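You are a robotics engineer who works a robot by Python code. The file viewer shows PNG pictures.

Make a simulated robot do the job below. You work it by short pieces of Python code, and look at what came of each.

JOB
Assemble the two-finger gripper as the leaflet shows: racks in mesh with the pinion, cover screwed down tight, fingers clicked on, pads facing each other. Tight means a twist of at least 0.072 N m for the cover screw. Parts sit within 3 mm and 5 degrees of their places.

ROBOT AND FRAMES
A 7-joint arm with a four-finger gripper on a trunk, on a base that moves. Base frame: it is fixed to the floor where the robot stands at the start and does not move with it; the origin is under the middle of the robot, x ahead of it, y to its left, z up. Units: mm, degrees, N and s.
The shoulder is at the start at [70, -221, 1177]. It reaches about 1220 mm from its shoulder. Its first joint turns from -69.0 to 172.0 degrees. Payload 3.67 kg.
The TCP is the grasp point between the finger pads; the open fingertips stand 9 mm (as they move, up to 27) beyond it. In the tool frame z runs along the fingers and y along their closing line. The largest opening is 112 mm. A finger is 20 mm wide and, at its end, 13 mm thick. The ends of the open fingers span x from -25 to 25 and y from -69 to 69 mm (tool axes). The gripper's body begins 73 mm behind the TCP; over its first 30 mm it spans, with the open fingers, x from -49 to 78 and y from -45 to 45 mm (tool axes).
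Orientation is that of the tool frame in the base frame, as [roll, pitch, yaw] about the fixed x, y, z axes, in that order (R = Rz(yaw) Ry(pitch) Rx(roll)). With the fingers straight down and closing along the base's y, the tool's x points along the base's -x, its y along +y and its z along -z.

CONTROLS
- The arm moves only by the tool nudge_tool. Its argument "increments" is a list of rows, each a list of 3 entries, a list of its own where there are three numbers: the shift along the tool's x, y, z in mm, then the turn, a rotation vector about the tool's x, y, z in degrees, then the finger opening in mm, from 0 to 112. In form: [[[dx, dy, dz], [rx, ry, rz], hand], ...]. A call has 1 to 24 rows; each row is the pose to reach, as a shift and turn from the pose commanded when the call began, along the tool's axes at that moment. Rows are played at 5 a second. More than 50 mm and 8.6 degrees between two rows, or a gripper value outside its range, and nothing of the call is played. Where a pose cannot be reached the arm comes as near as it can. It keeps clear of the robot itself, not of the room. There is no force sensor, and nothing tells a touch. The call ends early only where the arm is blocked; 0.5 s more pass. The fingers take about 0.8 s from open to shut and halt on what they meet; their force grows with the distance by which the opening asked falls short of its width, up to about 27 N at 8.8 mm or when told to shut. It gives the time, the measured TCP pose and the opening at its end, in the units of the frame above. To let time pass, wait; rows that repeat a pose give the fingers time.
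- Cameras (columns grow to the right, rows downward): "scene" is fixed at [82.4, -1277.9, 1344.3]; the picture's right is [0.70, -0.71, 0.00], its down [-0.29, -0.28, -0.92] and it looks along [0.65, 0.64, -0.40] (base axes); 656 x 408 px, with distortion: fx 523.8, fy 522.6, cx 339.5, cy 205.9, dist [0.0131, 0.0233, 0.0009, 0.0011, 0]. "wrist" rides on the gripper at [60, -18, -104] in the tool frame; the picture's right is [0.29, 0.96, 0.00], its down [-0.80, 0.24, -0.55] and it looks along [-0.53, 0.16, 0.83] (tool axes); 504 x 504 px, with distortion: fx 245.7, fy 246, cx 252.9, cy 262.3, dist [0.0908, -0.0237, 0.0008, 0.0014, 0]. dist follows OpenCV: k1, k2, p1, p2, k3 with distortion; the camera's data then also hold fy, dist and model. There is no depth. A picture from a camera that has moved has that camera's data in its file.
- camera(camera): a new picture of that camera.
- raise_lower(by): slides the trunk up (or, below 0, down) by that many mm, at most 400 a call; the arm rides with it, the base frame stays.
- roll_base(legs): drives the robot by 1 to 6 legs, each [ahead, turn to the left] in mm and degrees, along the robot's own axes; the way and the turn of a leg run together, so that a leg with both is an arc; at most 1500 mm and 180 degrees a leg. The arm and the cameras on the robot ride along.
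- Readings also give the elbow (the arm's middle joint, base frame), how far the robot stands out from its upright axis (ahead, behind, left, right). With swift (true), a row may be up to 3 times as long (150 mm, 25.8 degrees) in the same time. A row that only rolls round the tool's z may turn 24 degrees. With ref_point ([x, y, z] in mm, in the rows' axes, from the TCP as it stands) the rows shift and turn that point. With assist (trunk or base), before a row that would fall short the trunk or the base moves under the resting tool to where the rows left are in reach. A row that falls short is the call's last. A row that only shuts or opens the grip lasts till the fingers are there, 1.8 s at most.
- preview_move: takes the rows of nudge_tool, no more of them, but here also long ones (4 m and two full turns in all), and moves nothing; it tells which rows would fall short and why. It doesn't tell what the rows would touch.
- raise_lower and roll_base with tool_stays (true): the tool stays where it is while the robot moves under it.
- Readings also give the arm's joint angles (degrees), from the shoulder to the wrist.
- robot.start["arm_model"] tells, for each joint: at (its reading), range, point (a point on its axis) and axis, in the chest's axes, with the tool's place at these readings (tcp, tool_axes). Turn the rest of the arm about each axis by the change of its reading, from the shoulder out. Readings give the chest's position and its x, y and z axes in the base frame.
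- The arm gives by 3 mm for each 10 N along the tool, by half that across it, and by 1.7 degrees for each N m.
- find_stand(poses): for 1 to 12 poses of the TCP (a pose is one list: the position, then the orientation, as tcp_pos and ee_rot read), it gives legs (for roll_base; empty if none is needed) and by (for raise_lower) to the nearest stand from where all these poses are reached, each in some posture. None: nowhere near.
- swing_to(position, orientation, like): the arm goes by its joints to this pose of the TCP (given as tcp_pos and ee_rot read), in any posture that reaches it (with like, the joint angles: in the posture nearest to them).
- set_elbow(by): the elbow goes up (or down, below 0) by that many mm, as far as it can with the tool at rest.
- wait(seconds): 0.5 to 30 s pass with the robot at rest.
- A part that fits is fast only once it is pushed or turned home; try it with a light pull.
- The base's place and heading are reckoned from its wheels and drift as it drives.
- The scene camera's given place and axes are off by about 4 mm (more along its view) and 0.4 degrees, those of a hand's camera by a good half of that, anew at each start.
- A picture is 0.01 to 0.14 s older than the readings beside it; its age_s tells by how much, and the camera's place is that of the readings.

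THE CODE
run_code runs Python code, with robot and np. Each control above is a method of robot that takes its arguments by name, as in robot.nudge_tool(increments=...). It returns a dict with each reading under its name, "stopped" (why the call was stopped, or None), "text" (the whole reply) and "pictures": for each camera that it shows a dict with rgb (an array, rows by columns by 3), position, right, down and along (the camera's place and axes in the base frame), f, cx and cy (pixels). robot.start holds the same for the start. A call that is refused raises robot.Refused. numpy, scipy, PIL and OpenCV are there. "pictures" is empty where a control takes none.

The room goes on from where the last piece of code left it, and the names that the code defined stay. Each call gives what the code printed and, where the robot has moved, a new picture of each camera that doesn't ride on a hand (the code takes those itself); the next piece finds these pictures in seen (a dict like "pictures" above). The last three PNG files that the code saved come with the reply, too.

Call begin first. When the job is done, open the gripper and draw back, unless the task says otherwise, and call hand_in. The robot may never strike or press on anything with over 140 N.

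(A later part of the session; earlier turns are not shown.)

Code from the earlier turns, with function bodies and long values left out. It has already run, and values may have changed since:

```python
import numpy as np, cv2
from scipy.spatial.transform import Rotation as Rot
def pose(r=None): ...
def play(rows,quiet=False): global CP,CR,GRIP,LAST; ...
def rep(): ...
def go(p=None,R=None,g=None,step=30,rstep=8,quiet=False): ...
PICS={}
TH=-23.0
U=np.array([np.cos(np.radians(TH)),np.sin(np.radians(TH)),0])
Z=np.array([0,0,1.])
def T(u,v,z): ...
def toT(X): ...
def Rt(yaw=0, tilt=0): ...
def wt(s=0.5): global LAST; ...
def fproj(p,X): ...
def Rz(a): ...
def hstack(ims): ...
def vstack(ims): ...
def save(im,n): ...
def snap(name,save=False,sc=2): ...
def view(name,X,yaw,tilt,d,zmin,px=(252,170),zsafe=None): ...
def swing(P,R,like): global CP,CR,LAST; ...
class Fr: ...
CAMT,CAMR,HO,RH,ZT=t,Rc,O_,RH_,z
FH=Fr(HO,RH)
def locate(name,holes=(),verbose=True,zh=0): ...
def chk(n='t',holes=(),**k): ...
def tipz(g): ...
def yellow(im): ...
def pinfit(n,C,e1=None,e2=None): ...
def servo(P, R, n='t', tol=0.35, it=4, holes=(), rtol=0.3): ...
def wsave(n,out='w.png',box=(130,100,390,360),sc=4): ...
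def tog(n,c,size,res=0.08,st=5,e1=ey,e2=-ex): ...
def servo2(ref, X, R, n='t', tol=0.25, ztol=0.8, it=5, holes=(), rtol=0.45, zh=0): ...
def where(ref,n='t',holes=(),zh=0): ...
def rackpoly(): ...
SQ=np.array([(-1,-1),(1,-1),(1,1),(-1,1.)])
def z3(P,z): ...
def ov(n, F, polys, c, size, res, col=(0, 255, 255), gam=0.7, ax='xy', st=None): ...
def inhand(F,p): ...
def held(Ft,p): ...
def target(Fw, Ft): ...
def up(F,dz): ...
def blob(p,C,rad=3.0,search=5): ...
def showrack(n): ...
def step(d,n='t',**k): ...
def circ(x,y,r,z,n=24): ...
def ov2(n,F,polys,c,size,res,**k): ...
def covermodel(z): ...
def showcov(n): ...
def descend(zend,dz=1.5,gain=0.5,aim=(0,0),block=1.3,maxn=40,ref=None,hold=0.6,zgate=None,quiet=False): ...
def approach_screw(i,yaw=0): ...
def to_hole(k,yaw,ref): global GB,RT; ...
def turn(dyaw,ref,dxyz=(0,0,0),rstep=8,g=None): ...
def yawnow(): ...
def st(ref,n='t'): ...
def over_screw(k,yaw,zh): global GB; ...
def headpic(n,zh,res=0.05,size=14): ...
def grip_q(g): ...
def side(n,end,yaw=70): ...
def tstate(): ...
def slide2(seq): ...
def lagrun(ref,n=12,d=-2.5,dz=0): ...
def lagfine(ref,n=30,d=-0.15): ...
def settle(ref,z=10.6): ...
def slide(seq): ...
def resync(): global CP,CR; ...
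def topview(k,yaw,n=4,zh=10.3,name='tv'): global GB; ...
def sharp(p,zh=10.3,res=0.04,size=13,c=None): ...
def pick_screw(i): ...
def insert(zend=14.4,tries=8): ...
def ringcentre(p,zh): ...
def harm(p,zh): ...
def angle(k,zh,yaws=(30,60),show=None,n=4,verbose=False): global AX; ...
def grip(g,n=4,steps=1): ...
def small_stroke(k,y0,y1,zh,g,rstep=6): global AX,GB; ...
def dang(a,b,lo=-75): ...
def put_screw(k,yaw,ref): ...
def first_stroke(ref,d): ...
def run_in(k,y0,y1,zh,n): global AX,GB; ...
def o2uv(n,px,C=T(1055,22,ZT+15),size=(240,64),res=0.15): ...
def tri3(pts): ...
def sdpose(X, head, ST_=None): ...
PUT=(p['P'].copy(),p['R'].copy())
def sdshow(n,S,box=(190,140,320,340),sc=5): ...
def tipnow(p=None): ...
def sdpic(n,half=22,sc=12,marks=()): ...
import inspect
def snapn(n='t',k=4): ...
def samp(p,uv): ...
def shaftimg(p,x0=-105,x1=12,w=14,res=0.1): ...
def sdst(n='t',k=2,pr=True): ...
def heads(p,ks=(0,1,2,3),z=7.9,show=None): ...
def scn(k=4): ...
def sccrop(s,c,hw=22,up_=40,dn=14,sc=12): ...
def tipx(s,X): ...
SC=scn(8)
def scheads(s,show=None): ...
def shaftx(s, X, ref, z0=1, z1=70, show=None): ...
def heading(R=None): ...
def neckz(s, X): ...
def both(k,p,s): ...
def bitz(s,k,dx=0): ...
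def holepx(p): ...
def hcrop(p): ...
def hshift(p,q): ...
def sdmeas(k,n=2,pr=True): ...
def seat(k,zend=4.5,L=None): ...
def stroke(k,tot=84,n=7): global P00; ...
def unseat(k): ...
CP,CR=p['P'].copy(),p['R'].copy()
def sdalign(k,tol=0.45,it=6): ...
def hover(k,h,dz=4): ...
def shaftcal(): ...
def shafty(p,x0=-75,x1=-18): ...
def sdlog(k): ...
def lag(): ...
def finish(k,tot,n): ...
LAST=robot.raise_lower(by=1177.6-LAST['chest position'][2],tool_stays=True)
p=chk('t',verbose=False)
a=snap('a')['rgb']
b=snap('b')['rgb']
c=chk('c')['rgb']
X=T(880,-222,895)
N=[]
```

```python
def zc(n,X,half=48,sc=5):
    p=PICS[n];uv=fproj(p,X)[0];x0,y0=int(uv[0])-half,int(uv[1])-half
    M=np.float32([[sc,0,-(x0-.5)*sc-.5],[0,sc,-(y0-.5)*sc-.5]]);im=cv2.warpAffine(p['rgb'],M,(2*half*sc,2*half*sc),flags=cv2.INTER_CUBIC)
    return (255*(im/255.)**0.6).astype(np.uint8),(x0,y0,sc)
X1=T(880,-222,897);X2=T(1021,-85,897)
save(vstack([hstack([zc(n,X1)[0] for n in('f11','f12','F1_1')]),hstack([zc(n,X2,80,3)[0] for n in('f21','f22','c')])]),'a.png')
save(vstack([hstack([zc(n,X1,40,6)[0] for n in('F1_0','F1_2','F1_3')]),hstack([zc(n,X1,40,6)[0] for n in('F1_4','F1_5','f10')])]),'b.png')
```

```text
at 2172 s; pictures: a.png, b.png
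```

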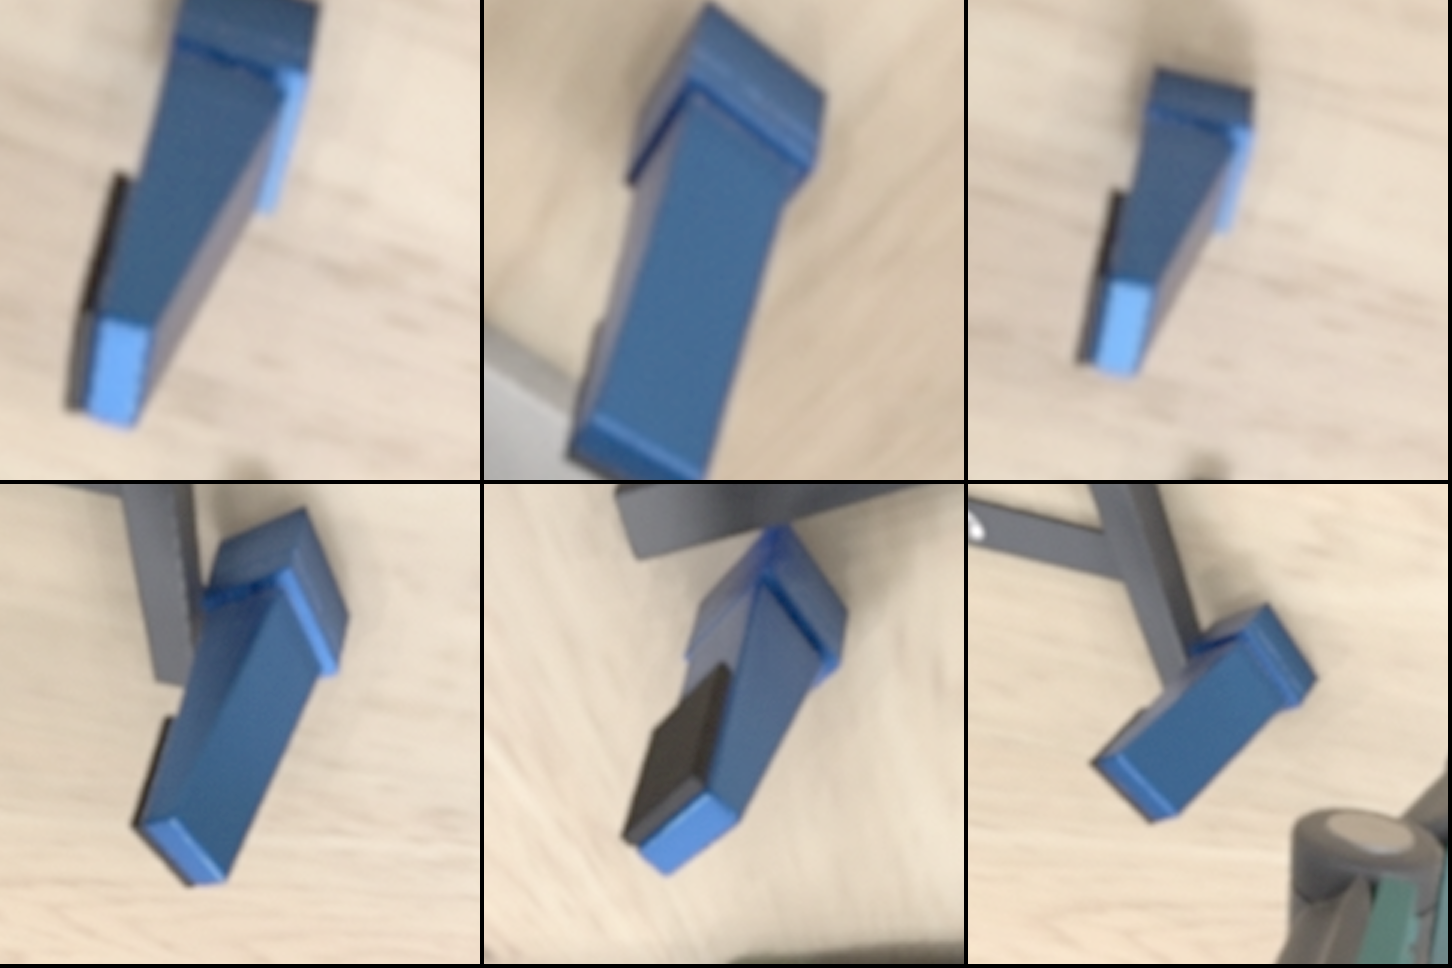

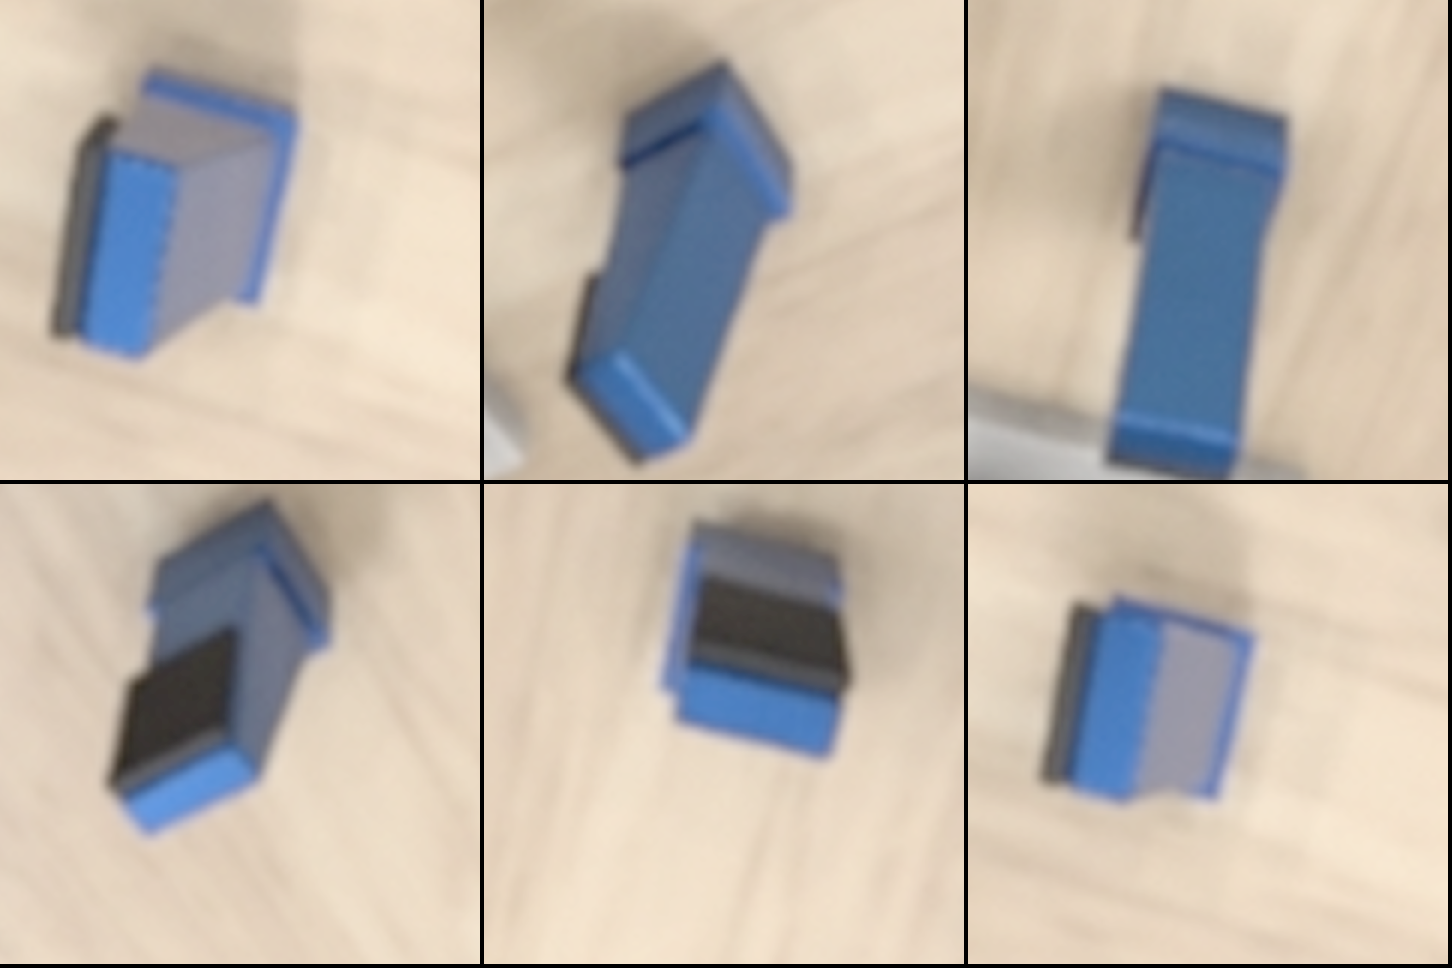

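```python
from scipy.optimize import least_squares
FN=['D','W','hb','w','xb','xt','H','tp','hp','xf','pt','pw']
FP=np.array([20,22,15,18,-7,3.5,70,3,28,10,0,18.])
def blk(x0b,x1b,x0t,x1t,w,z0,z1): return np.array([[x0b,-w/2,z0],[x1b,-w/2,z0],[x1b,w/2,z0],[x0b,w/2,z0],[x0t,-w/2,z1],[x1t,-w/2,z1],[x1t,w/2,z1],[x0t,w/2,z1]],float)
def fblocks(q):
    D,W,hb,w,xb,xt,H,tp,hp,xf,pt,pw=q
    return np.array([blk(-D/2,D/2,-D/2,D/2,W,0,hb),blk(xb,xf,xt,xf,w,hb,H),blk(xf,xf+tp,xf,xf+tp,pw,H-hp,H-pt)])
EDG=[(0,1),(1,2),(2,3),(3,0),(4,5),(5,6),(6,7),(7,4),(0,4),(1,5),(2,6),(3,7)]
def sil(p,F,q,sp=2.0):
    B=fblocks(q);uv=[fproj(p,F(b)) for b in B];hull=[cv2.convexHull(u.astype(np.float32)) for u in uv];out=[]
    for bi in range(3):
        for i,j in EDG:
            a,b=uv[bi][i],uv[bi][j];L=np.linalg.norm(b-a)
            if L<5:continue
            n=np.array([(b-a)[1],-(b-a)[0]])/L;d=(uv[bi]-a)@n
            if d.max()>0.3 and d.min()<-0.3:continue
            if d.max()>0.3:n=-n
            for s_ in np.arange(2,L-2,sp):
                t=s_/L;X=B[bi][i]*(1-t)+B[bi][j]*t;m=fproj(p,F(X))[0]
                if any(cv2.pointPolygonTest(hull[k],tuple(map(float,m+n*1.5)),True)>-1.2 for k in range(3) if k!=bi):continue
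                out.append((bi,i,j,t,m,n))
    return out
def edgeobs(p,F,q,r):
    im=p.get('f32',p['rgb']).astype(np.float32);S=sil(p,F,q);o=[];ds=np.arange(-r-2,r+2.01,0.25)
    if not S:return o
    uv=np.array([m+np.outer(ds,n) for *_,m,n in S]).astype(np.float32);pr=cv2.remap(im,uv[...,0],uv[...,1],cv2.INTER_CUBIC)
    for k,(bi,i,j,t,m,n) in enumerate(S):
        if not(4<m[0]<500 and 4<m[1]<500):continue
        y=pr[k,:,0];g=np.gradient(y);jj=8+np.argmax(g[8:-8]);ou=pr[k,jj+8];inn=pr[k,jj-8]
        if ou[0]-inn[0]<35 or ou[0]<ou[1]-4 or jj in(8,len(ds)-9):continue
        w=np.clip(g-0.5*g[jj],0,None)*(abs(np.arange(len(g))-jj)<8);o.append((bi,i,j,t,m+n*(w@ds)/w.sum(),n))
    return o
def fres(p,F,q,o,bias=0):
    B=fblocks(q);X=np.array([B[bi][i]*(1-t)+B[bi][j]*t for bi,i,j,t,_,_ in o]);return ((fproj(p,F(X))-np.array([a[4] for a in o]))*np.array([a[5] for a in o])).sum(1)+bias
def fup(x): return Fr(T(x[0],x[1],ZT),Rz(TH+x[2]))
def fdraw(n,F,q,half=48,sc=5,c=(0,0,37)):
    im,(x0,y0,sc)=zc(n,F(np.array(c,float)),half,sc)
    for b in fblocks(q):
        u=(fproj(PICS[n],F(b))-[x0,y0]+.5)*sc-.5
        for i,j in EDG:cv2.line(im,tuple(np.round(u[i]*16).astype(int)),tuple(np.round(u[j]*16).astype(int)),(255,60,0),1,cv2.LINE_AA,4)
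    return im
VW=[['f10','f11','f12']+['F1_%d'%i for i in range(6)],['f20','f21','f22','c']]
x=np.r_[880,-222,-90,1021,-85,-55,FP,0]
save(vstack([hstack([fdraw(n,fup(x[:3]),x[6:18]) for n in('f11','f12','F1_1')]),hstack([fdraw(n,fup(x[3:6]),x[6:18],80,3) for n in('f21','f22','c')])]),'a.png')
```

```text
at 2172 s; pictures: a.png
```

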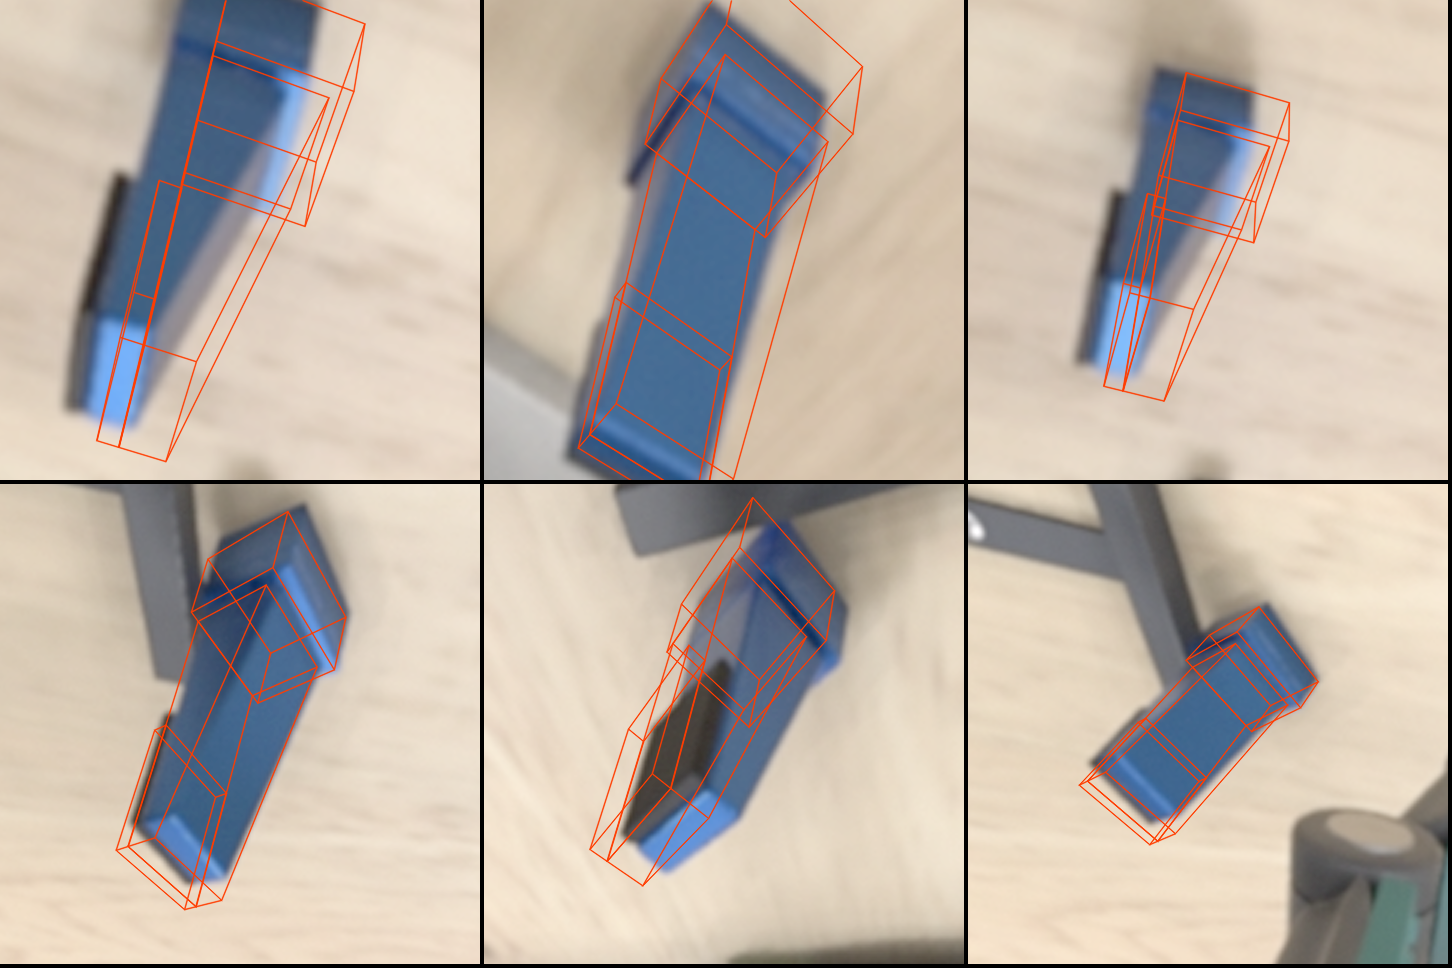

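```python
x=np.r_[880,-228,-93,1019,-83,-57,FP,0];x[12]=67;x0=x.copy()
sg=np.r_[[10]*6,[3]*12,0.3]
for r in(6,5,3,2,1.5,1.5):
    OB=[(k,n,edgeobs(PICS[n],fup(x[3*k:3*k+3]),x[6:18],r)) for k in(0,1) for n in VW[k]]
    f=lambda x:np.concatenate([fres(PICS[n],fup(x[3*k:3*k+3]),x[6:18],o,x[18]) for k,n,o in OB if o]+[(x-x0)/sg*0.3])
    s_=least_squares(f,x,loss='cauchy',f_scale=r/5);x=s_.x;print(r,len(s_.fun),np.median(abs(s_.fun)).round(2))
print(x[:6].round(2),dict(zip(FN,x[6:18].round(2))),x[18]);FP=x[6:18].copy();FB=x[18];FG=[fup(x[:3]),fup(x[3:6])]
save(vstack([hstack([fdraw(n,FG[0],FP) for n in('f11','f12','F1_4')]),hstack([fdraw(n,FG[1],FP,80,3) for n in('f21','f22','c')])]),'a.png')
```

```text
6 1112 0.17
5 1115 0.13
3 1123 0.13
2 1123 0.13
1.5 1122 0.13
1.5 1123 0.13
[ 879.26 -227.89  -87.59 1018.04  -83.31  -61.38] {'D': np.float64(19.4), 'W': np.float64(21.33), 'hb': np.float64(16.85), 'w': np.float64(16.86), 'xb': np.float64(-7.58), 'xt': np.float64(3.28), 'H': np.float64(67.58), 'tp': np.float64(3.04), 'hp': np.float64(25.2), 'xf': np.float64(9.56), 'pt': np.float64(0.36), 'pw': np.float64(16.77)} 0.03505726669803928
at 2172 s; pictures: a.png
```

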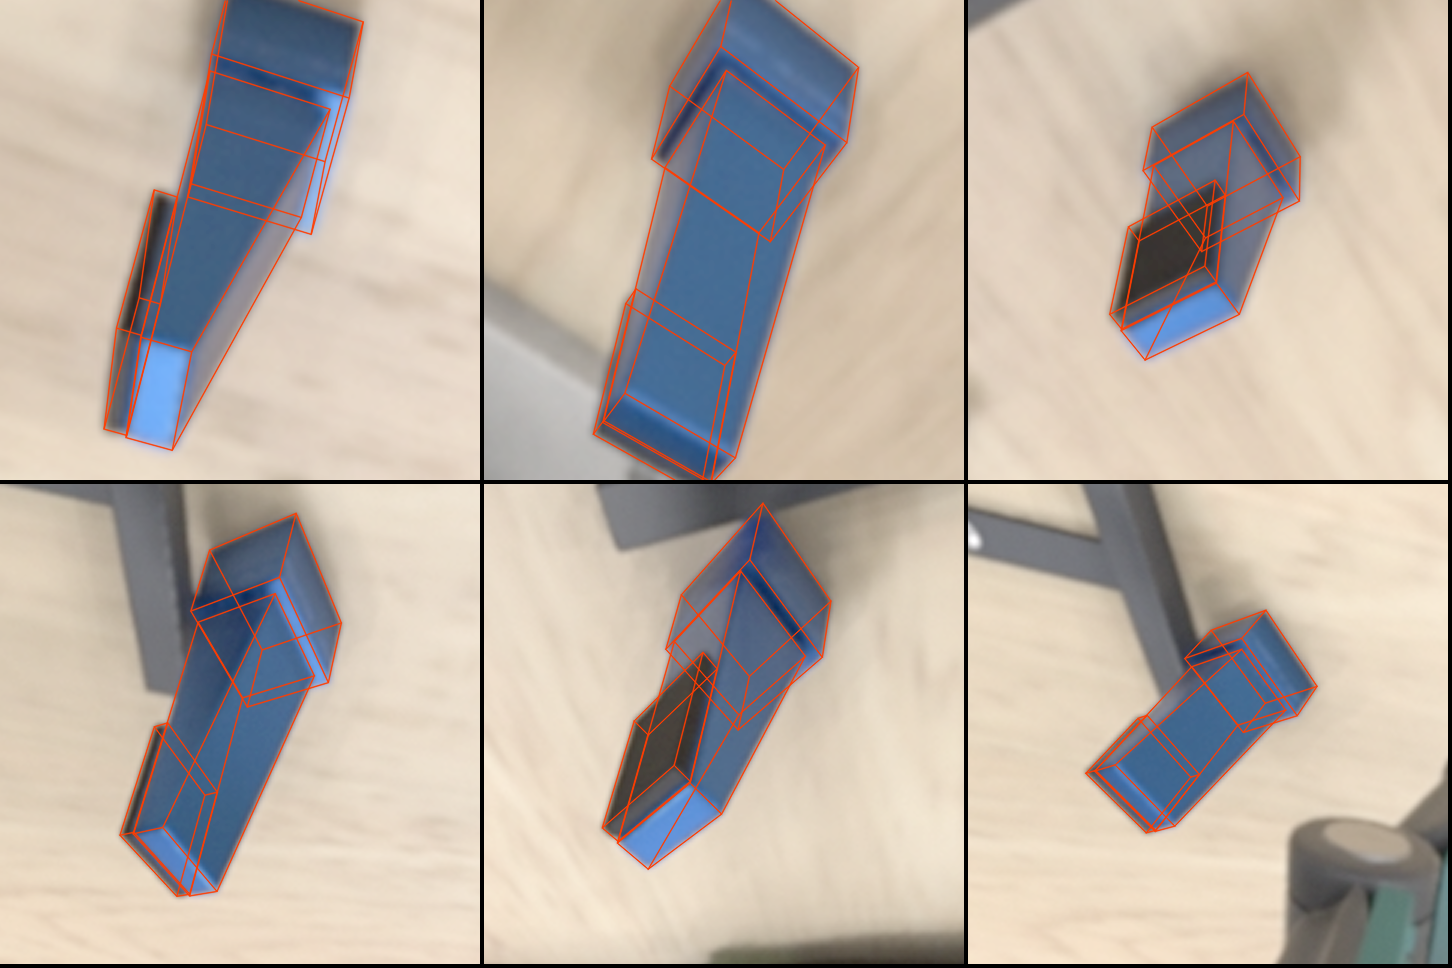

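```python
go(CP+Z*15,g=60,quiet=True)
L=[];PV=[]
for i,(b,yaw) in enumerate([(31,90),(-31,90),(-31,-90),(31,-90)]):
    R=Rt(yaw,0);P=FH(0,b,20+27+16)-R@np.array([CAMT[0],CAMT[1],0])
    go(np.r_[P[:2],CP[2]],R,quiet=True);go(P,quiet=True);n='post%d'%i;snapn(n,3);locate(n);PV.append(n)
    L.append(ov(n,FH,[z3(SQ*6+[0,np.sign(b)*31.1],19.7)],(0,b,19.7),(30,30),0.08,st=5,gam=0.55))
save(hstack(L),'a.png')
L=[]
for k,yaws in((2,(-60,-30,0)),(3,(30,60)),(1,(60,30,0)),(0,(0,-30,-60))):
    S=[];a=angle(k,10.1,yaws,show=S);print(k,round(a,1));L.append(S[-1])
save(hstack(L),'b.png')
```

```text
post0 ties 311 med 0.33 corr [-0.12  0.11 -0.89] true-cmd [-1.22  0.23  0.74] [ 0.11  0.2  -0.23]
post1 ties 245 med 0.31 corr [ 0.8  -0.25 -0.26] true-cmd [-2.05 -1.08 -0.87] [ 0.16  0.25 -0.26]
post2 ties 265 med 0.31 corr [0.2  0.7  0.13] true-cmd [-11.83  37.07   0.18] [ -0.08   0.42 -55.74]
post3 ties 225 med 0.32 corr [-0.2   0.48  0.18] true-cmd [39.18 10.61  0.39] [ -0.12   0.41 -55.73]
2 7.6
3 15.0
1 22.1
0 27.3
at 2205 s; pictures: scene, a.png, b.png
```

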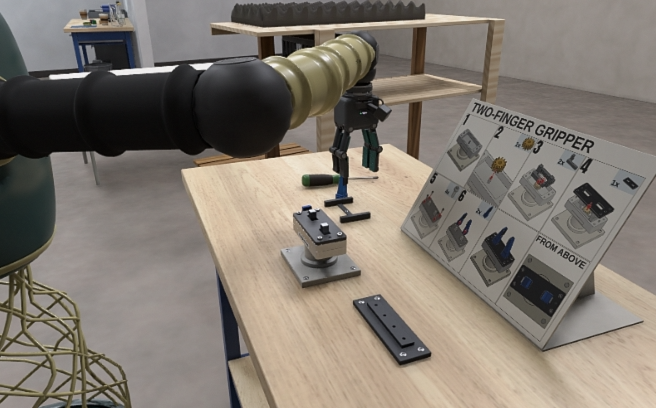

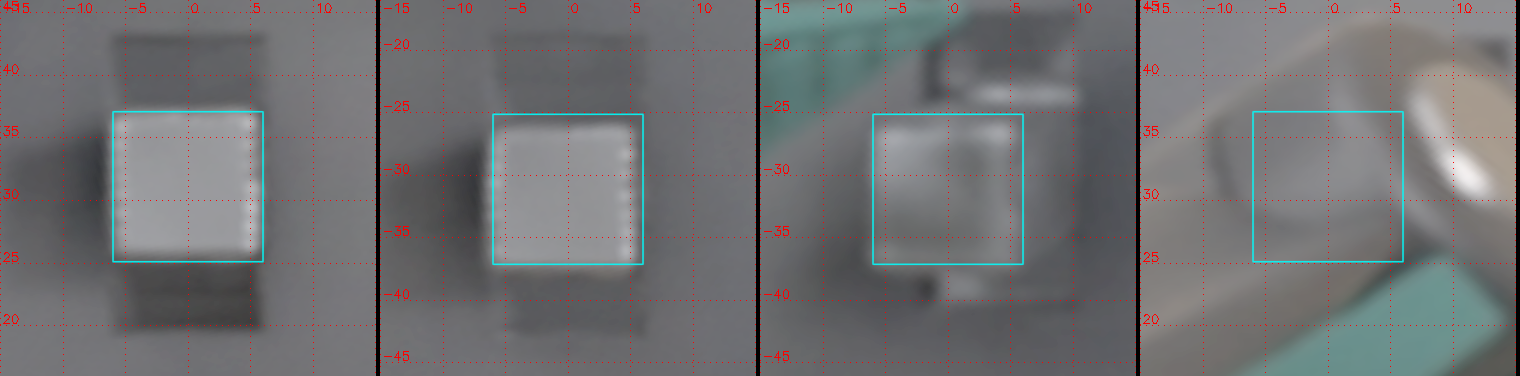

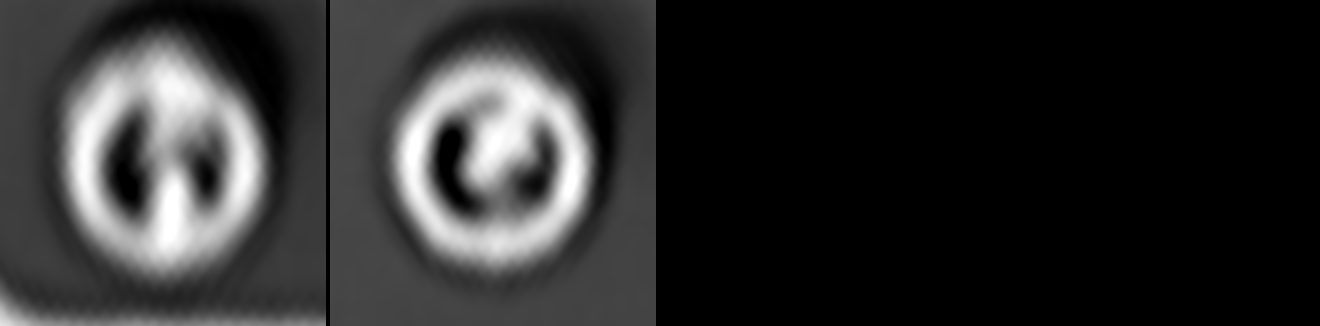

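```python
print(LAST['text']);p=snap('t',True);print(toT(p['P']),toT(CP));CP,CR=p['P'].copy(),p['R'].copy();print(yawnow(),toT(CR[:,2]),toT(np.array(LAST['elbow'])))
s=scn(4);d=np.abs(s['f32']*np.median(SC['f32']/(s['f32']+1))-SC['f32']).mean(2)
save(vstack([cv2.resize(s['rgb'][120:380,170:656],None,fx=2,fy=2,interpolation=cv2.INTER_CUBIC),cv2.resize(np.dstack([np.clip(d*4,0,255)]*3).astype(np.uint8)[120:380,170:656],None,fx=2,fy=2)]),'a.png')
```

```text
t: 2204.7
tcp_pos: [864.4, -557.0, 986.9]
ee_rot: [179.9, 0.2, -106.6]
finger_gap: 60.4
joint angles: [97.3, 41.6, 85.8, 96.1, -84.4, -90.1, -42.4]
elbow: [432.2, -772.1, 1205.8]
joints allow a turn about the tool's z of: [210.0, -130.0]
trunk travel left (down, up): [-604.0, 236.0]
robot x, y, heading: [206.1, -90.5, -23.3]
stands out: [845.0, 280.0, 300.0, 625.0]
chest position: [205.3, -88.8, 1155.8]
chest axes: [[0.9185, -0.3953, -0.0005], [0.3953, 0.9185, 0.0006], [0.0002, -0.0007, 1.0]]
[1012.46 -174.59  987.53] [ 887.17 -452.85  987.63]
96.40976570679963 [-0.  0. -1.] [ 699.53 -541.85 1205.8 ]
at 2205 s; pictures: t.png, a.png
```

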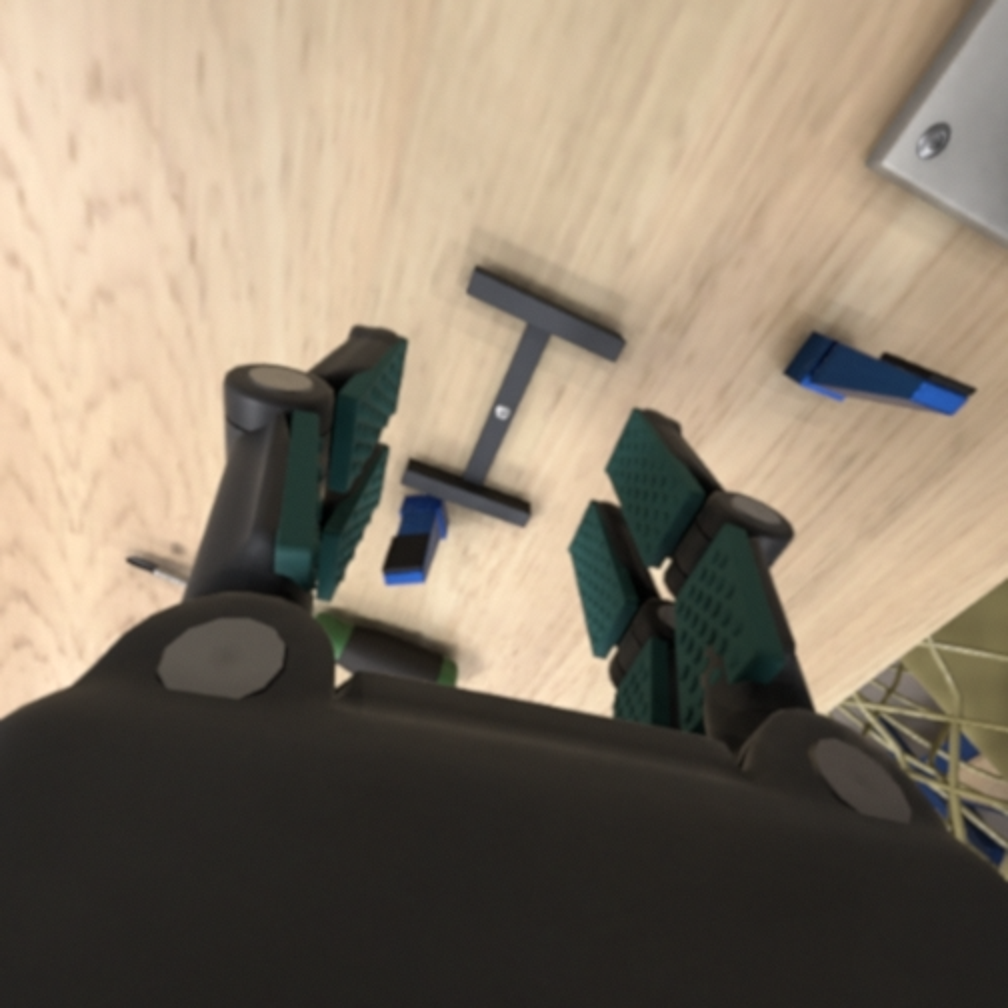

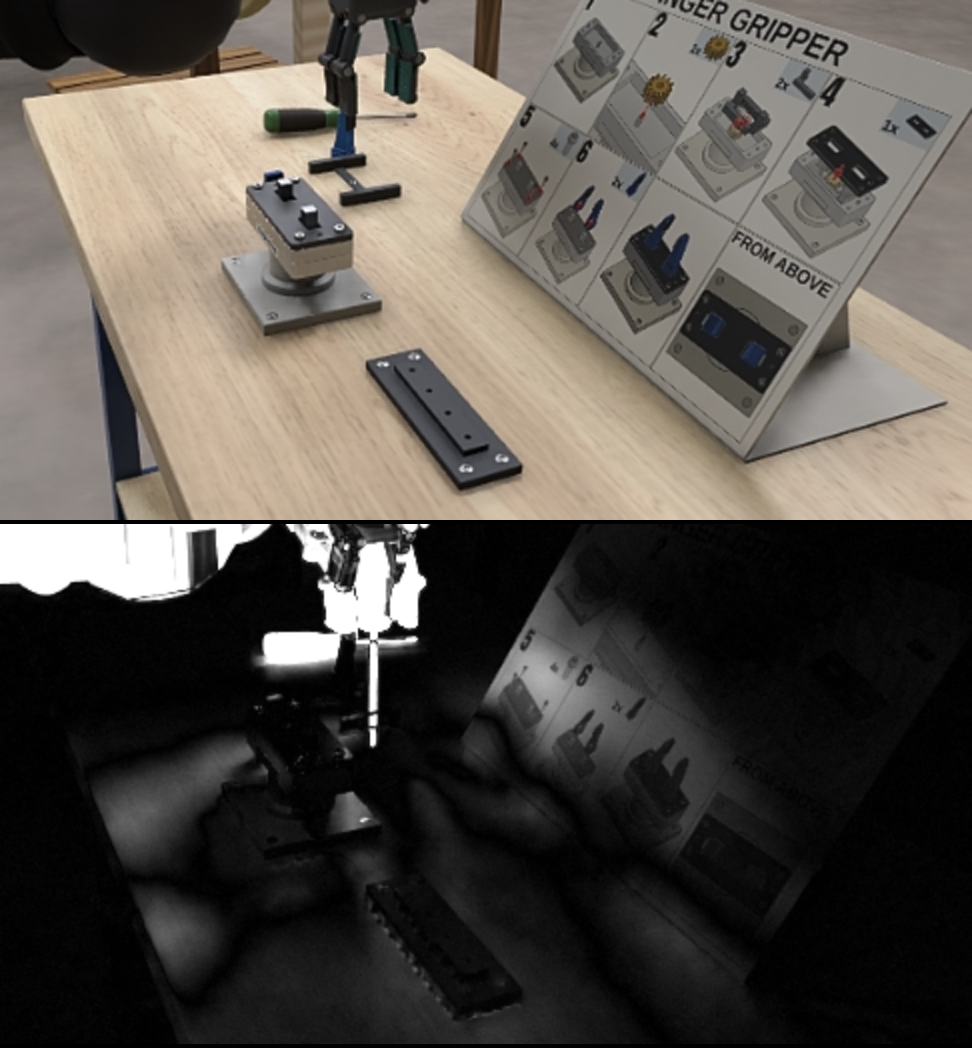

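```python
_play=play
def play(rows,quiet=False):
    global CP,CR
    ok=_play(rows,quiet);P,R=pose()
    if (not ok) or 'out of reach' in LAST['text'] or np.linalg.norm(P-CP)>14 or np.degrees(Rot.from_matrix(R@CR.T).magnitude())>4:
        CP,CR=P,R;raise RuntimeError('fell short: '+LAST['text'])
    return ok
go(CP+Z*60-U*60,step=20);go(T(860,-250,1130),Rt(45,0),step=25)
LAST=robot.set_elbow(by=400);print(LAST['joint angles'],LAST['elbow'])
go(T(820,-330,1130),Rt(0,0),step=25)
LAST=robot.set_elbow(by=400);print(LAST['text'])
```

```text
tcp [ 807.3 -535.  1047.3] err [-1.23 -2.14 -0.23] rot err [-0.15 -0.2   0.09] gap 60.4 q [101.4, 45.3, 88.0, 104.5, -80.7, -93.7, -37.4]
tcp [ 695.5 -566.  1131.7] err [1.55 0.15 1.7 ] rot err [-0.06  0.41  0.2 ] gap 60.4 q [111.0, 56.2, 87.7, 114.4, -72.9, -99.3, 14.1]
[163.2, 4.9, 0.8, 114.4, -6.8, -49.2, -41.3] [335.6, -433.1, 1639.5]
tcp [ 626.1 -625.  1133.7] err [ 0.23 -0.83  3.7 ] rot err [ 0.17  0.14 -0.1 ] gap 60.4 q [165.5, -1.2, -13.7, 118.5, 6.1, -48.0, -17.4]
t: 2214.7
tcp_pos: [627.1, -624.1, 1133.4]
ee_rot: [-179.9, -0.3, 157.2]
finger_gap: 60.4
joint angles: [165.4, -1.3, -13.6, 118.4, 6.0, -48.1, -17.4]
elbow: [335.0, -383.1, 1649.5]
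out of reach, approached as far as the arm can: row 1
trunk travel left (down, up): [-604.0, 236.0]
robot x, y, heading: [206.1, -90.5, -23.3]
stands out: [665.0, 280.0, 300.0, 385.0]
chest position: [205.5, -88.5, 1155.7]
chest axes: [[0.9185, -0.3954, -0.0002], [0.3954, 0.9185, 0.0004], [0.0, -0.0005, 1.0]]
at 2215 s; pictures: scene
```

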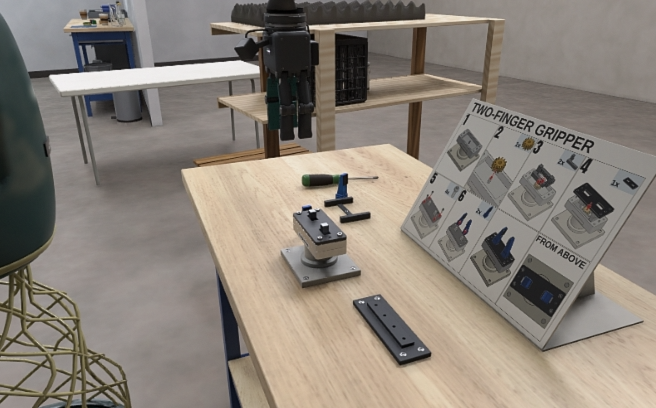

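```python
LAST=robot.raise_lower(by=1177.6-LAST['chest position'][2]);CP,CR=pose()
swing(T(800,-500,1150),Rt(0,0),[160,30,0,115,-35,-50,15]);print(LAST['joint angles'],LAST['chest position'])
go(T(850,-400,1040),Rt(0,0),step=25);resync()
L=[]
for i,(b,yaw) in enumerate([(-31,-90),(31,-90)]):
    R=Rt(yaw,0);P=FH(0,b,20+27+16)-R@np.array([CAMT[0],CAMT[1],0])
    go(np.r_[P[:2],CP[2]],R,quiet=True);go(P,quiet=True);n='post%d'%(i+2);snapn(n,3);locate(n)
    L.append(ov(n,FH,[z3(SQ*6+[0,np.sign(b)*31.1],19.7)],(0,b,19.7),(30,30),0.08,st=5,gam=0.55))
save(hstack(L),'a.png')
L=[]
for k,yaws in((0,(-60,-30,0)),(1,(0,30,60)),(3,(60,30)),(2,(60,30,0))):
    S=[];a=angle(k,10.1,yaws,show=S);print(k,round(a,1));L.append(S[-1])
save(hstack(L),'b.png')
```

```text
tcp [ 541.6 -771.9 1150.6] err [0.56 0.94 0.6 ] rot err [ 0.01 -0.22 -0.2 ] gap 60.4 q [167.5, 15.1, -22.4, 113.6, -11.5, -49.3, -17.9]
[167.5, 15.1, -22.4, 113.6, -11.5, -49.3, -17.9] [205.2, -86.9, 1178.1]
tcp [ 626.4 -700.9 1038.7] err [ 0.26 -0.58 -1.3 ] rot err [-0.13 -0.05 -0.3 ] gap 60.4 q [155.0, 11.2, -13.1, 116.3, -7.3, -36.8, -10.9]
resync [ 0.85  0.64 -0.38] [-0.09 -0.14 -0.24]
post2 ties 253 med 0.35 corr [ 0.82 -0.2   0.27] true-cmd [-0.64 -0.94  0.59] [0.26 0.2  0.36]
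post3 ties 246 med 0.3 corr [-0.21  0.2   0.75] true-cmd [-1.19 -0.83 -0.98] [0.27 0.1  0.37]
0 -28.2
1 -42.1
3 -30.4
2 -43.1
at 2250 s; pictures: scene, a.png, b.png
```

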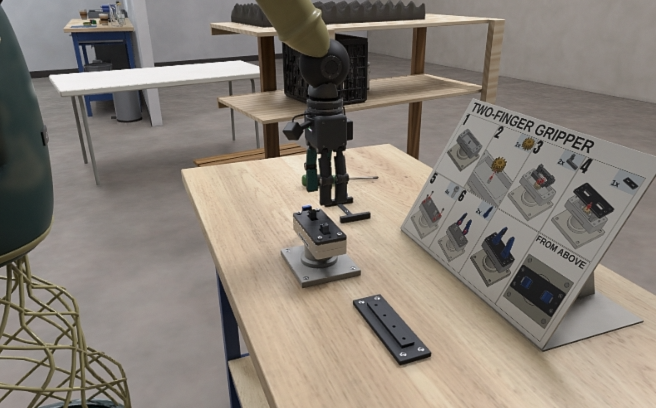

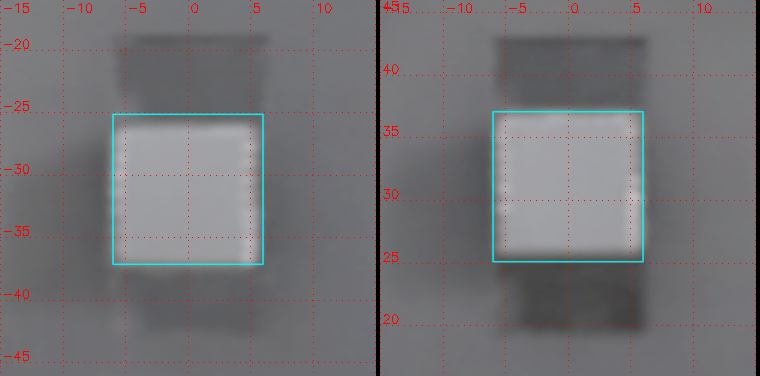

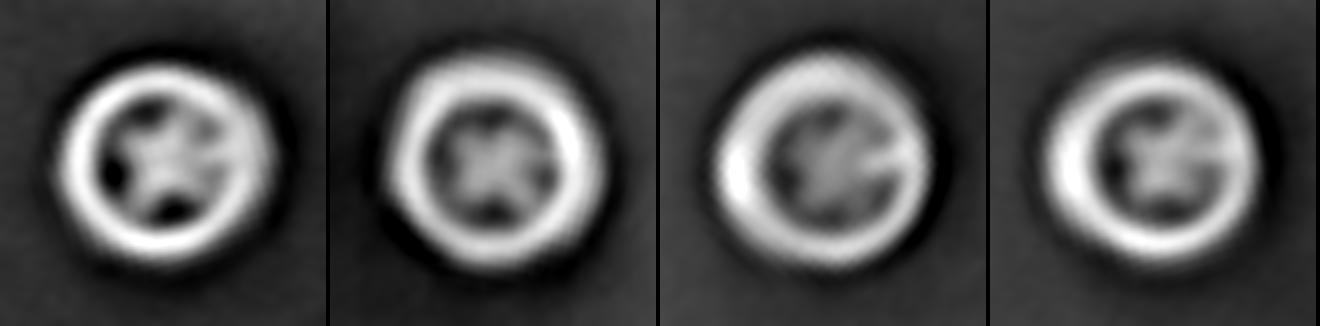

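```python
POST=[FH(-0.2,31.5,0),FH(-0.4,-31.7,0)]
FT0=Fr(np.array([17,0,46.]),np.diag([-1.,1,-1]))
P,R=target(FG[0],FT0);print(toT(P))
go(np.r_[CP[:2],1000],quiet=True);go(np.r_[P[:2],1000],R,34,quiet=True);go(P+Z*60,step=15,quiet=True)
p=servo2(FT0.O,FG[0].O+Z*60,R,tol=0.5,rtol=0.4)
def ffit(n,F,q=None,rs=(3,2,1.5,1.5),sg=(1,1,1,1.5,1.5,1.5),pr=True):
    q=FP if q is None else q;p=PICS[n];sg=np.array(sg,float);x=np.zeros(6);c=np.array([0,0,40.])
    def mk(x):
        Rr=F.R@Rot.from_rotvec(np.radians(x[3:])).as_matrix();return Fr(F(c)+F.R@x[:3]-Rr@c,Rr)
    for r in rs:
        o=edgeobs(p,mk(x),q,r)
        if len(o)<8:print('few edges');return F
        s_=least_squares(lambda x:np.r_[fres(p,mk(x),q,o,FB),0.5*x/sg],x,loss='cauchy',f_scale=r/5);x=s_.x
    G=mk(x)
    if pr:print('fit n',len(o),'med',np.median(abs(s_.fun)).round(2),'x',x.round(2),'base',F.inv(G.O).round(2))
    return G
ffit('t',FG[0]);a=fdraw('t',FG[0],FP,80,4)
go(CP-Z*58,step=8,quiet=True);p=servo2(FT0.O,FG[0].O,R,tol=0.35,ztol=0.6,rtol=0.6)
save(hstack([a,fdraw('t',FG[0],FP,80,4)]),'a.png');snap('u',True)
```

```text
[ 879.97 -244.87  906.33]
servo 2 left [ 0.01  0.37 -0.61] [ 0.05 -0.13 -0.27]
fit n 70 med 0.06 x [-0.14  0.05  0.04  0.01  0.04 -0.06] base [-0.16  0.06  0.04]
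servo 3 left [ 0.02 -0.24  0.57] [ 0.03 -0.12 -0.27]
at 2260 s; pictures: scene, a.png, u.png
```

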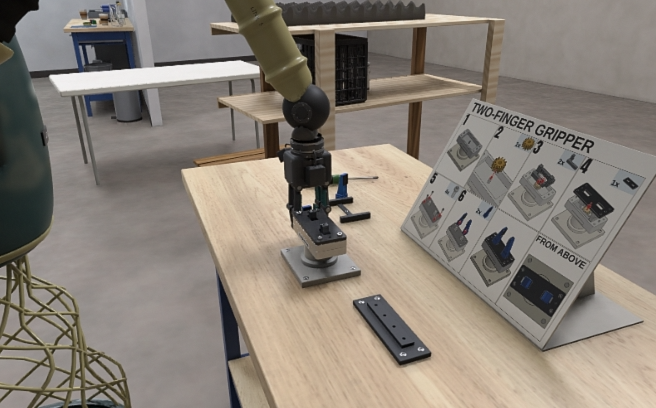

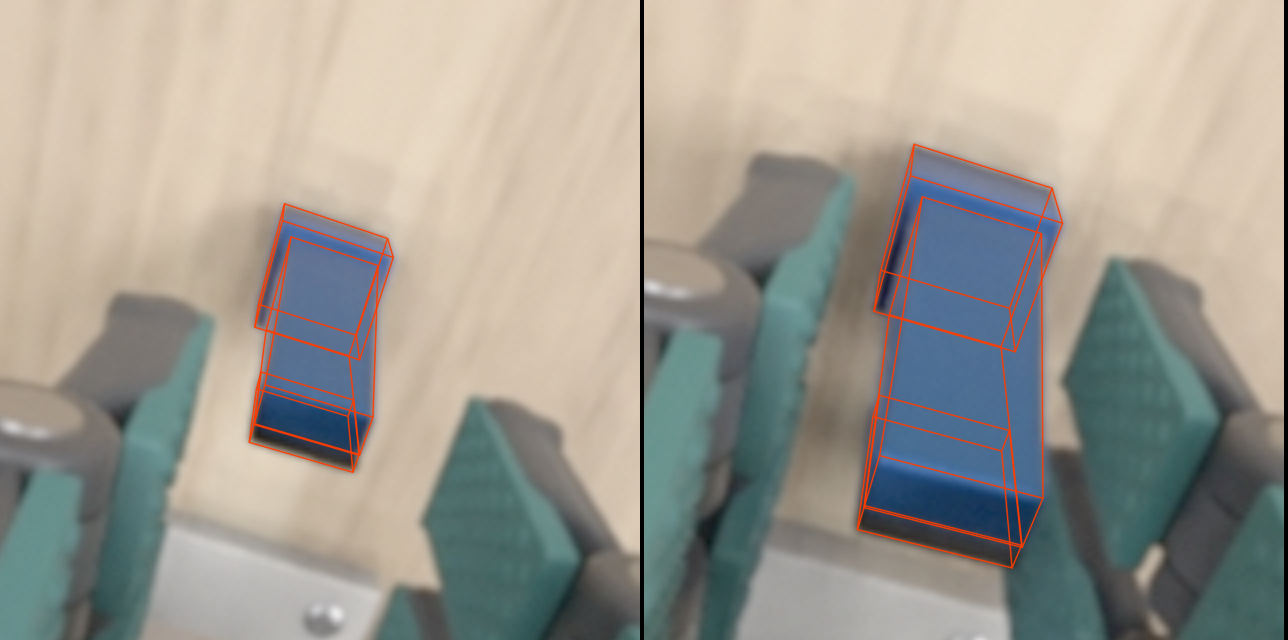

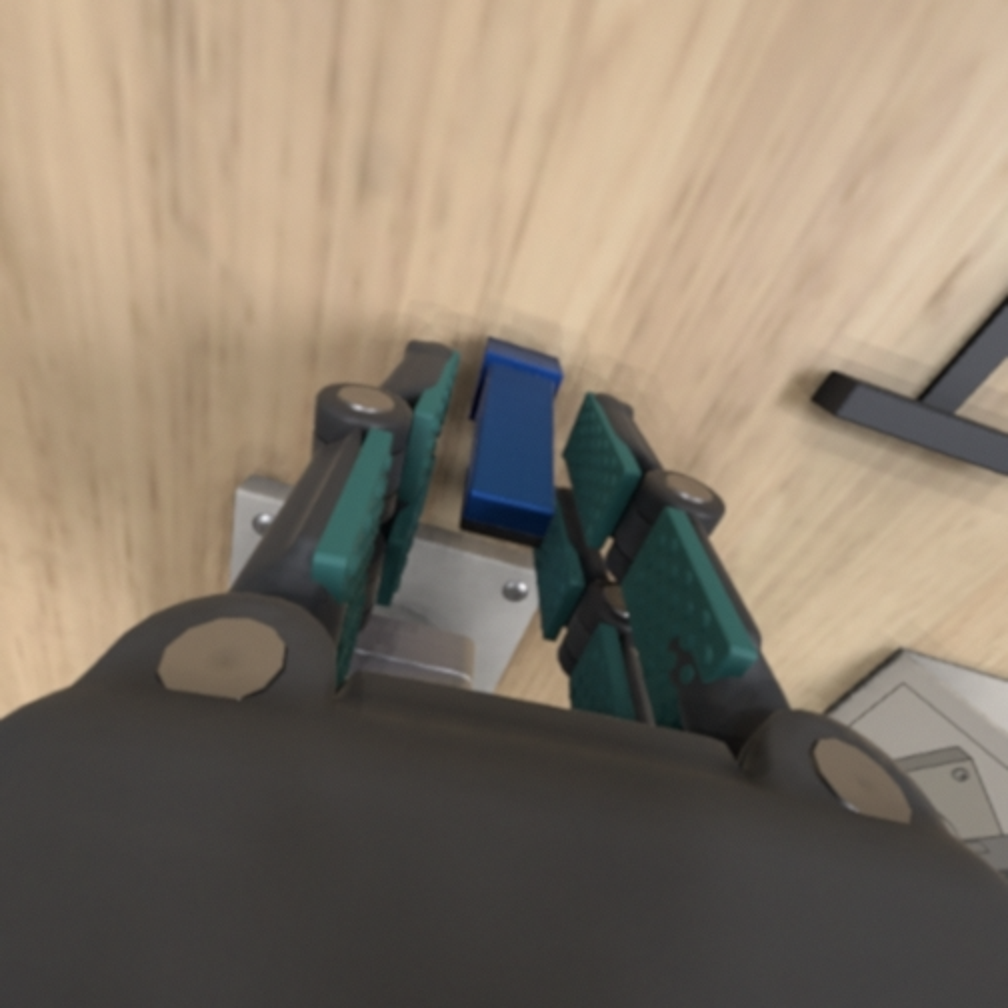

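```python
FT0=Fr(np.array([17,0,53.]),np.diag([-1.,1,-1]))
go(CP+Z*7,step=4,quiet=True);p=servo2(FT0.O,FG[0].O,R,tol=0.35,ztol=0.8,rtol=0.6)
print(grip(20,2,4),grip(15,3,3),grip(4,3,3))
snapn('t',3);p=locate('t');G=ffit('t',FG[0]);a=fdraw('t',G,FP,70,5);RT=inhand(G,p);print(RT.O,np.degrees(Rot.from_matrix(RT.R@FT0.R.T).as_rotvec()))
go(CP+Z*6,step=2,quiet=True);go(CP+Z*24,step=8,quiet=True);snapn('t',3);p=locate('t');G=ffit('t',held(RT,p));RT1=inhand(G,p);print(RT1.O,np.degrees(Rot.from_matrix(RT1.R@FT0.R.T).as_rotvec()),p['gap'])
save(hstack([a,fdraw('t',G,FP,70,5)]),'a.png')
```

```text
servo 5 left [ 0.12 -0.3   0.29] [ 0.03 -0.13 -0.27]
19.7 17.7 17.7
t ties 229 med 0.3 corr [-0.24  0.22 -0.03] true-cmd [-2.14 -0.74  0.35] [0.12 0.22 0.28]
fit n 41 med 0.05 x [ 0.19 -0.1   0.04  0.09  0.22  0.17] base [ 0.04 -0.04  0.04]
[17.01  0.27 52.81] [-0.3   0.09  0.11]
t ties 301 med 0.33 corr [ 0.27 -0.47 -0.08] true-cmd [-1.46 -0.23  0.62] [0.05 0.22 0.29]
fit n 41 med 0.06 x [ 0.07  0.01 -0.11  0.02  0.03  0.11] base [ 0.05  0.02 -0.11]
[16.97  0.29 52.92] [-0.32  0.12  0.  ] 17.7
at 2270 s; pictures: scene, a.png
```

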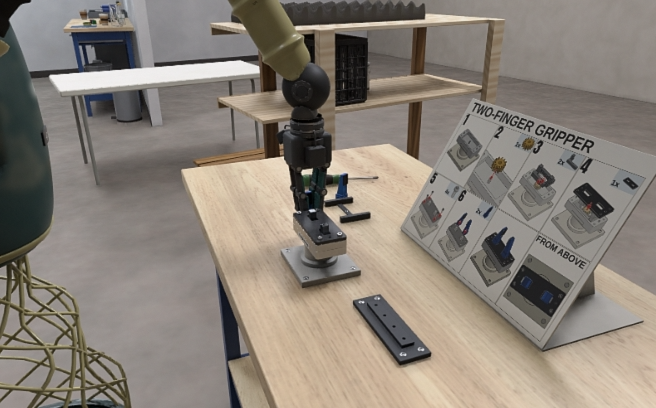

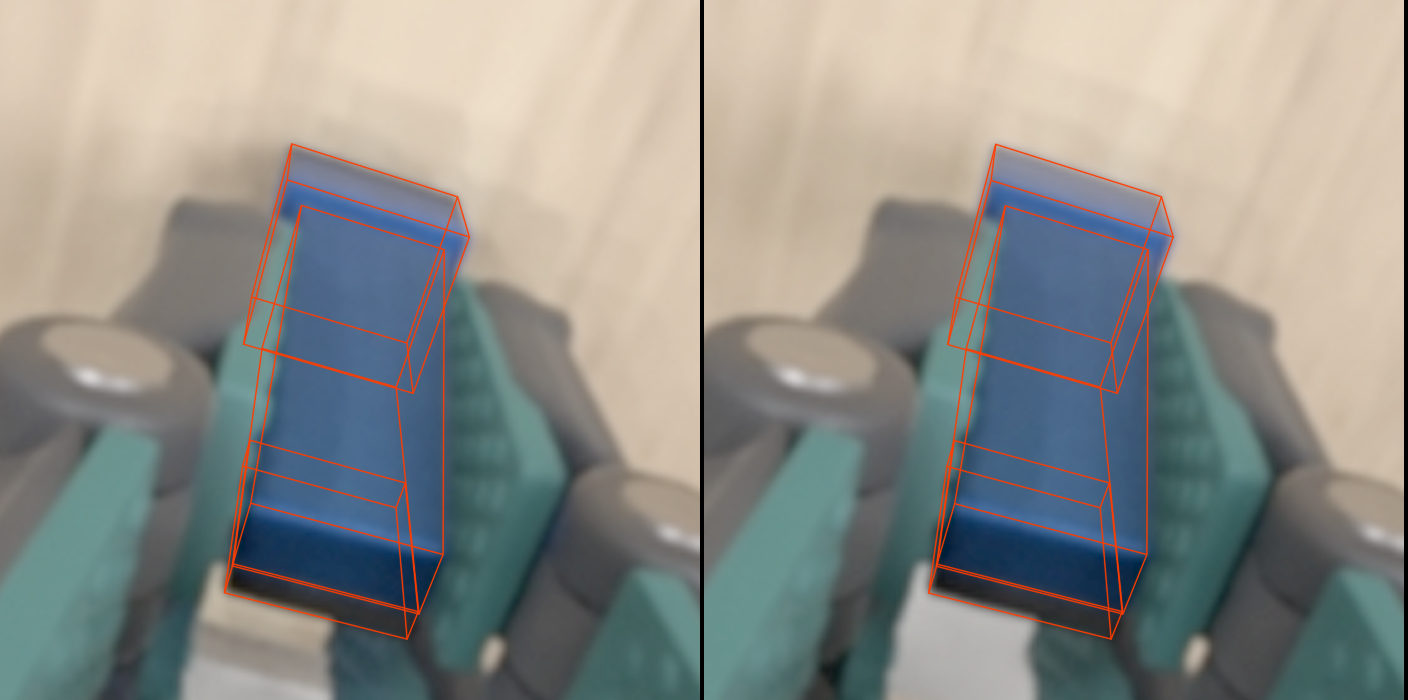

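```python
RT=Fr((RT.O+RT1.O)/2,RT1.R)
GB=Fr(POST[0],FH.R@Rz(-90));P,R=target(up(GB,30),RT)
go(np.r_[CP[:2],P[2]+5],step=15,quiet=True);go(P+Z*5,R,step=20,quiet=True);go(P,quiet=True)
p=servo2(RT.O,GB(0,0,30),R,tol=0.4,rtol=0.3)
a=ov('t',FH,[z3(SQ*5.8+FH.inv(POST[0])[:2],19.7)],(0,40,19.7),(60,60),0.12,st=10,gam=0.55)
print(descend(21.5,dz=2,gain=0.5));p=servo2(RT.O,GB(0,0,21.5),R,tol=0.2,ztol=0.7,rtol=0.6)
s=scn(3);save(hstack([a,fdraw('t',held(RT,p),FP,50,5),sccrop(s,(313,214),hw=22,up_=28,dn=14)]),'a.png')
```

```text
servo 5 left [ 0.21 -0.62  0.24] [ 0.18 -0.16 -0.08]
true [ 0.29 -0.3  27.52] cmd [-0.4   0.79 27.31] rot [-0.15 -0.17  0.07] 17.7
true [ 0.5  -0.49 24.96] cmd [-0.55  0.94 25.31] rot [-0.15 -0.18  0.07] 17.7
true [ 0.9  -0.17 23.51] cmd [-0.8   1.18 23.31] rot [-0.14 -0.19  0.08] 17.7
true [-0.14 -0.62 21.34] cmd [-1.25  1.27 21.31] rot [-0.16 -0.19  0.09] 17.7
True
servo 2 left [0.07 0.12 0.35] [ 0.19 -0.15 -0.07]
at 2280 s; pictures: scene, a.png
```

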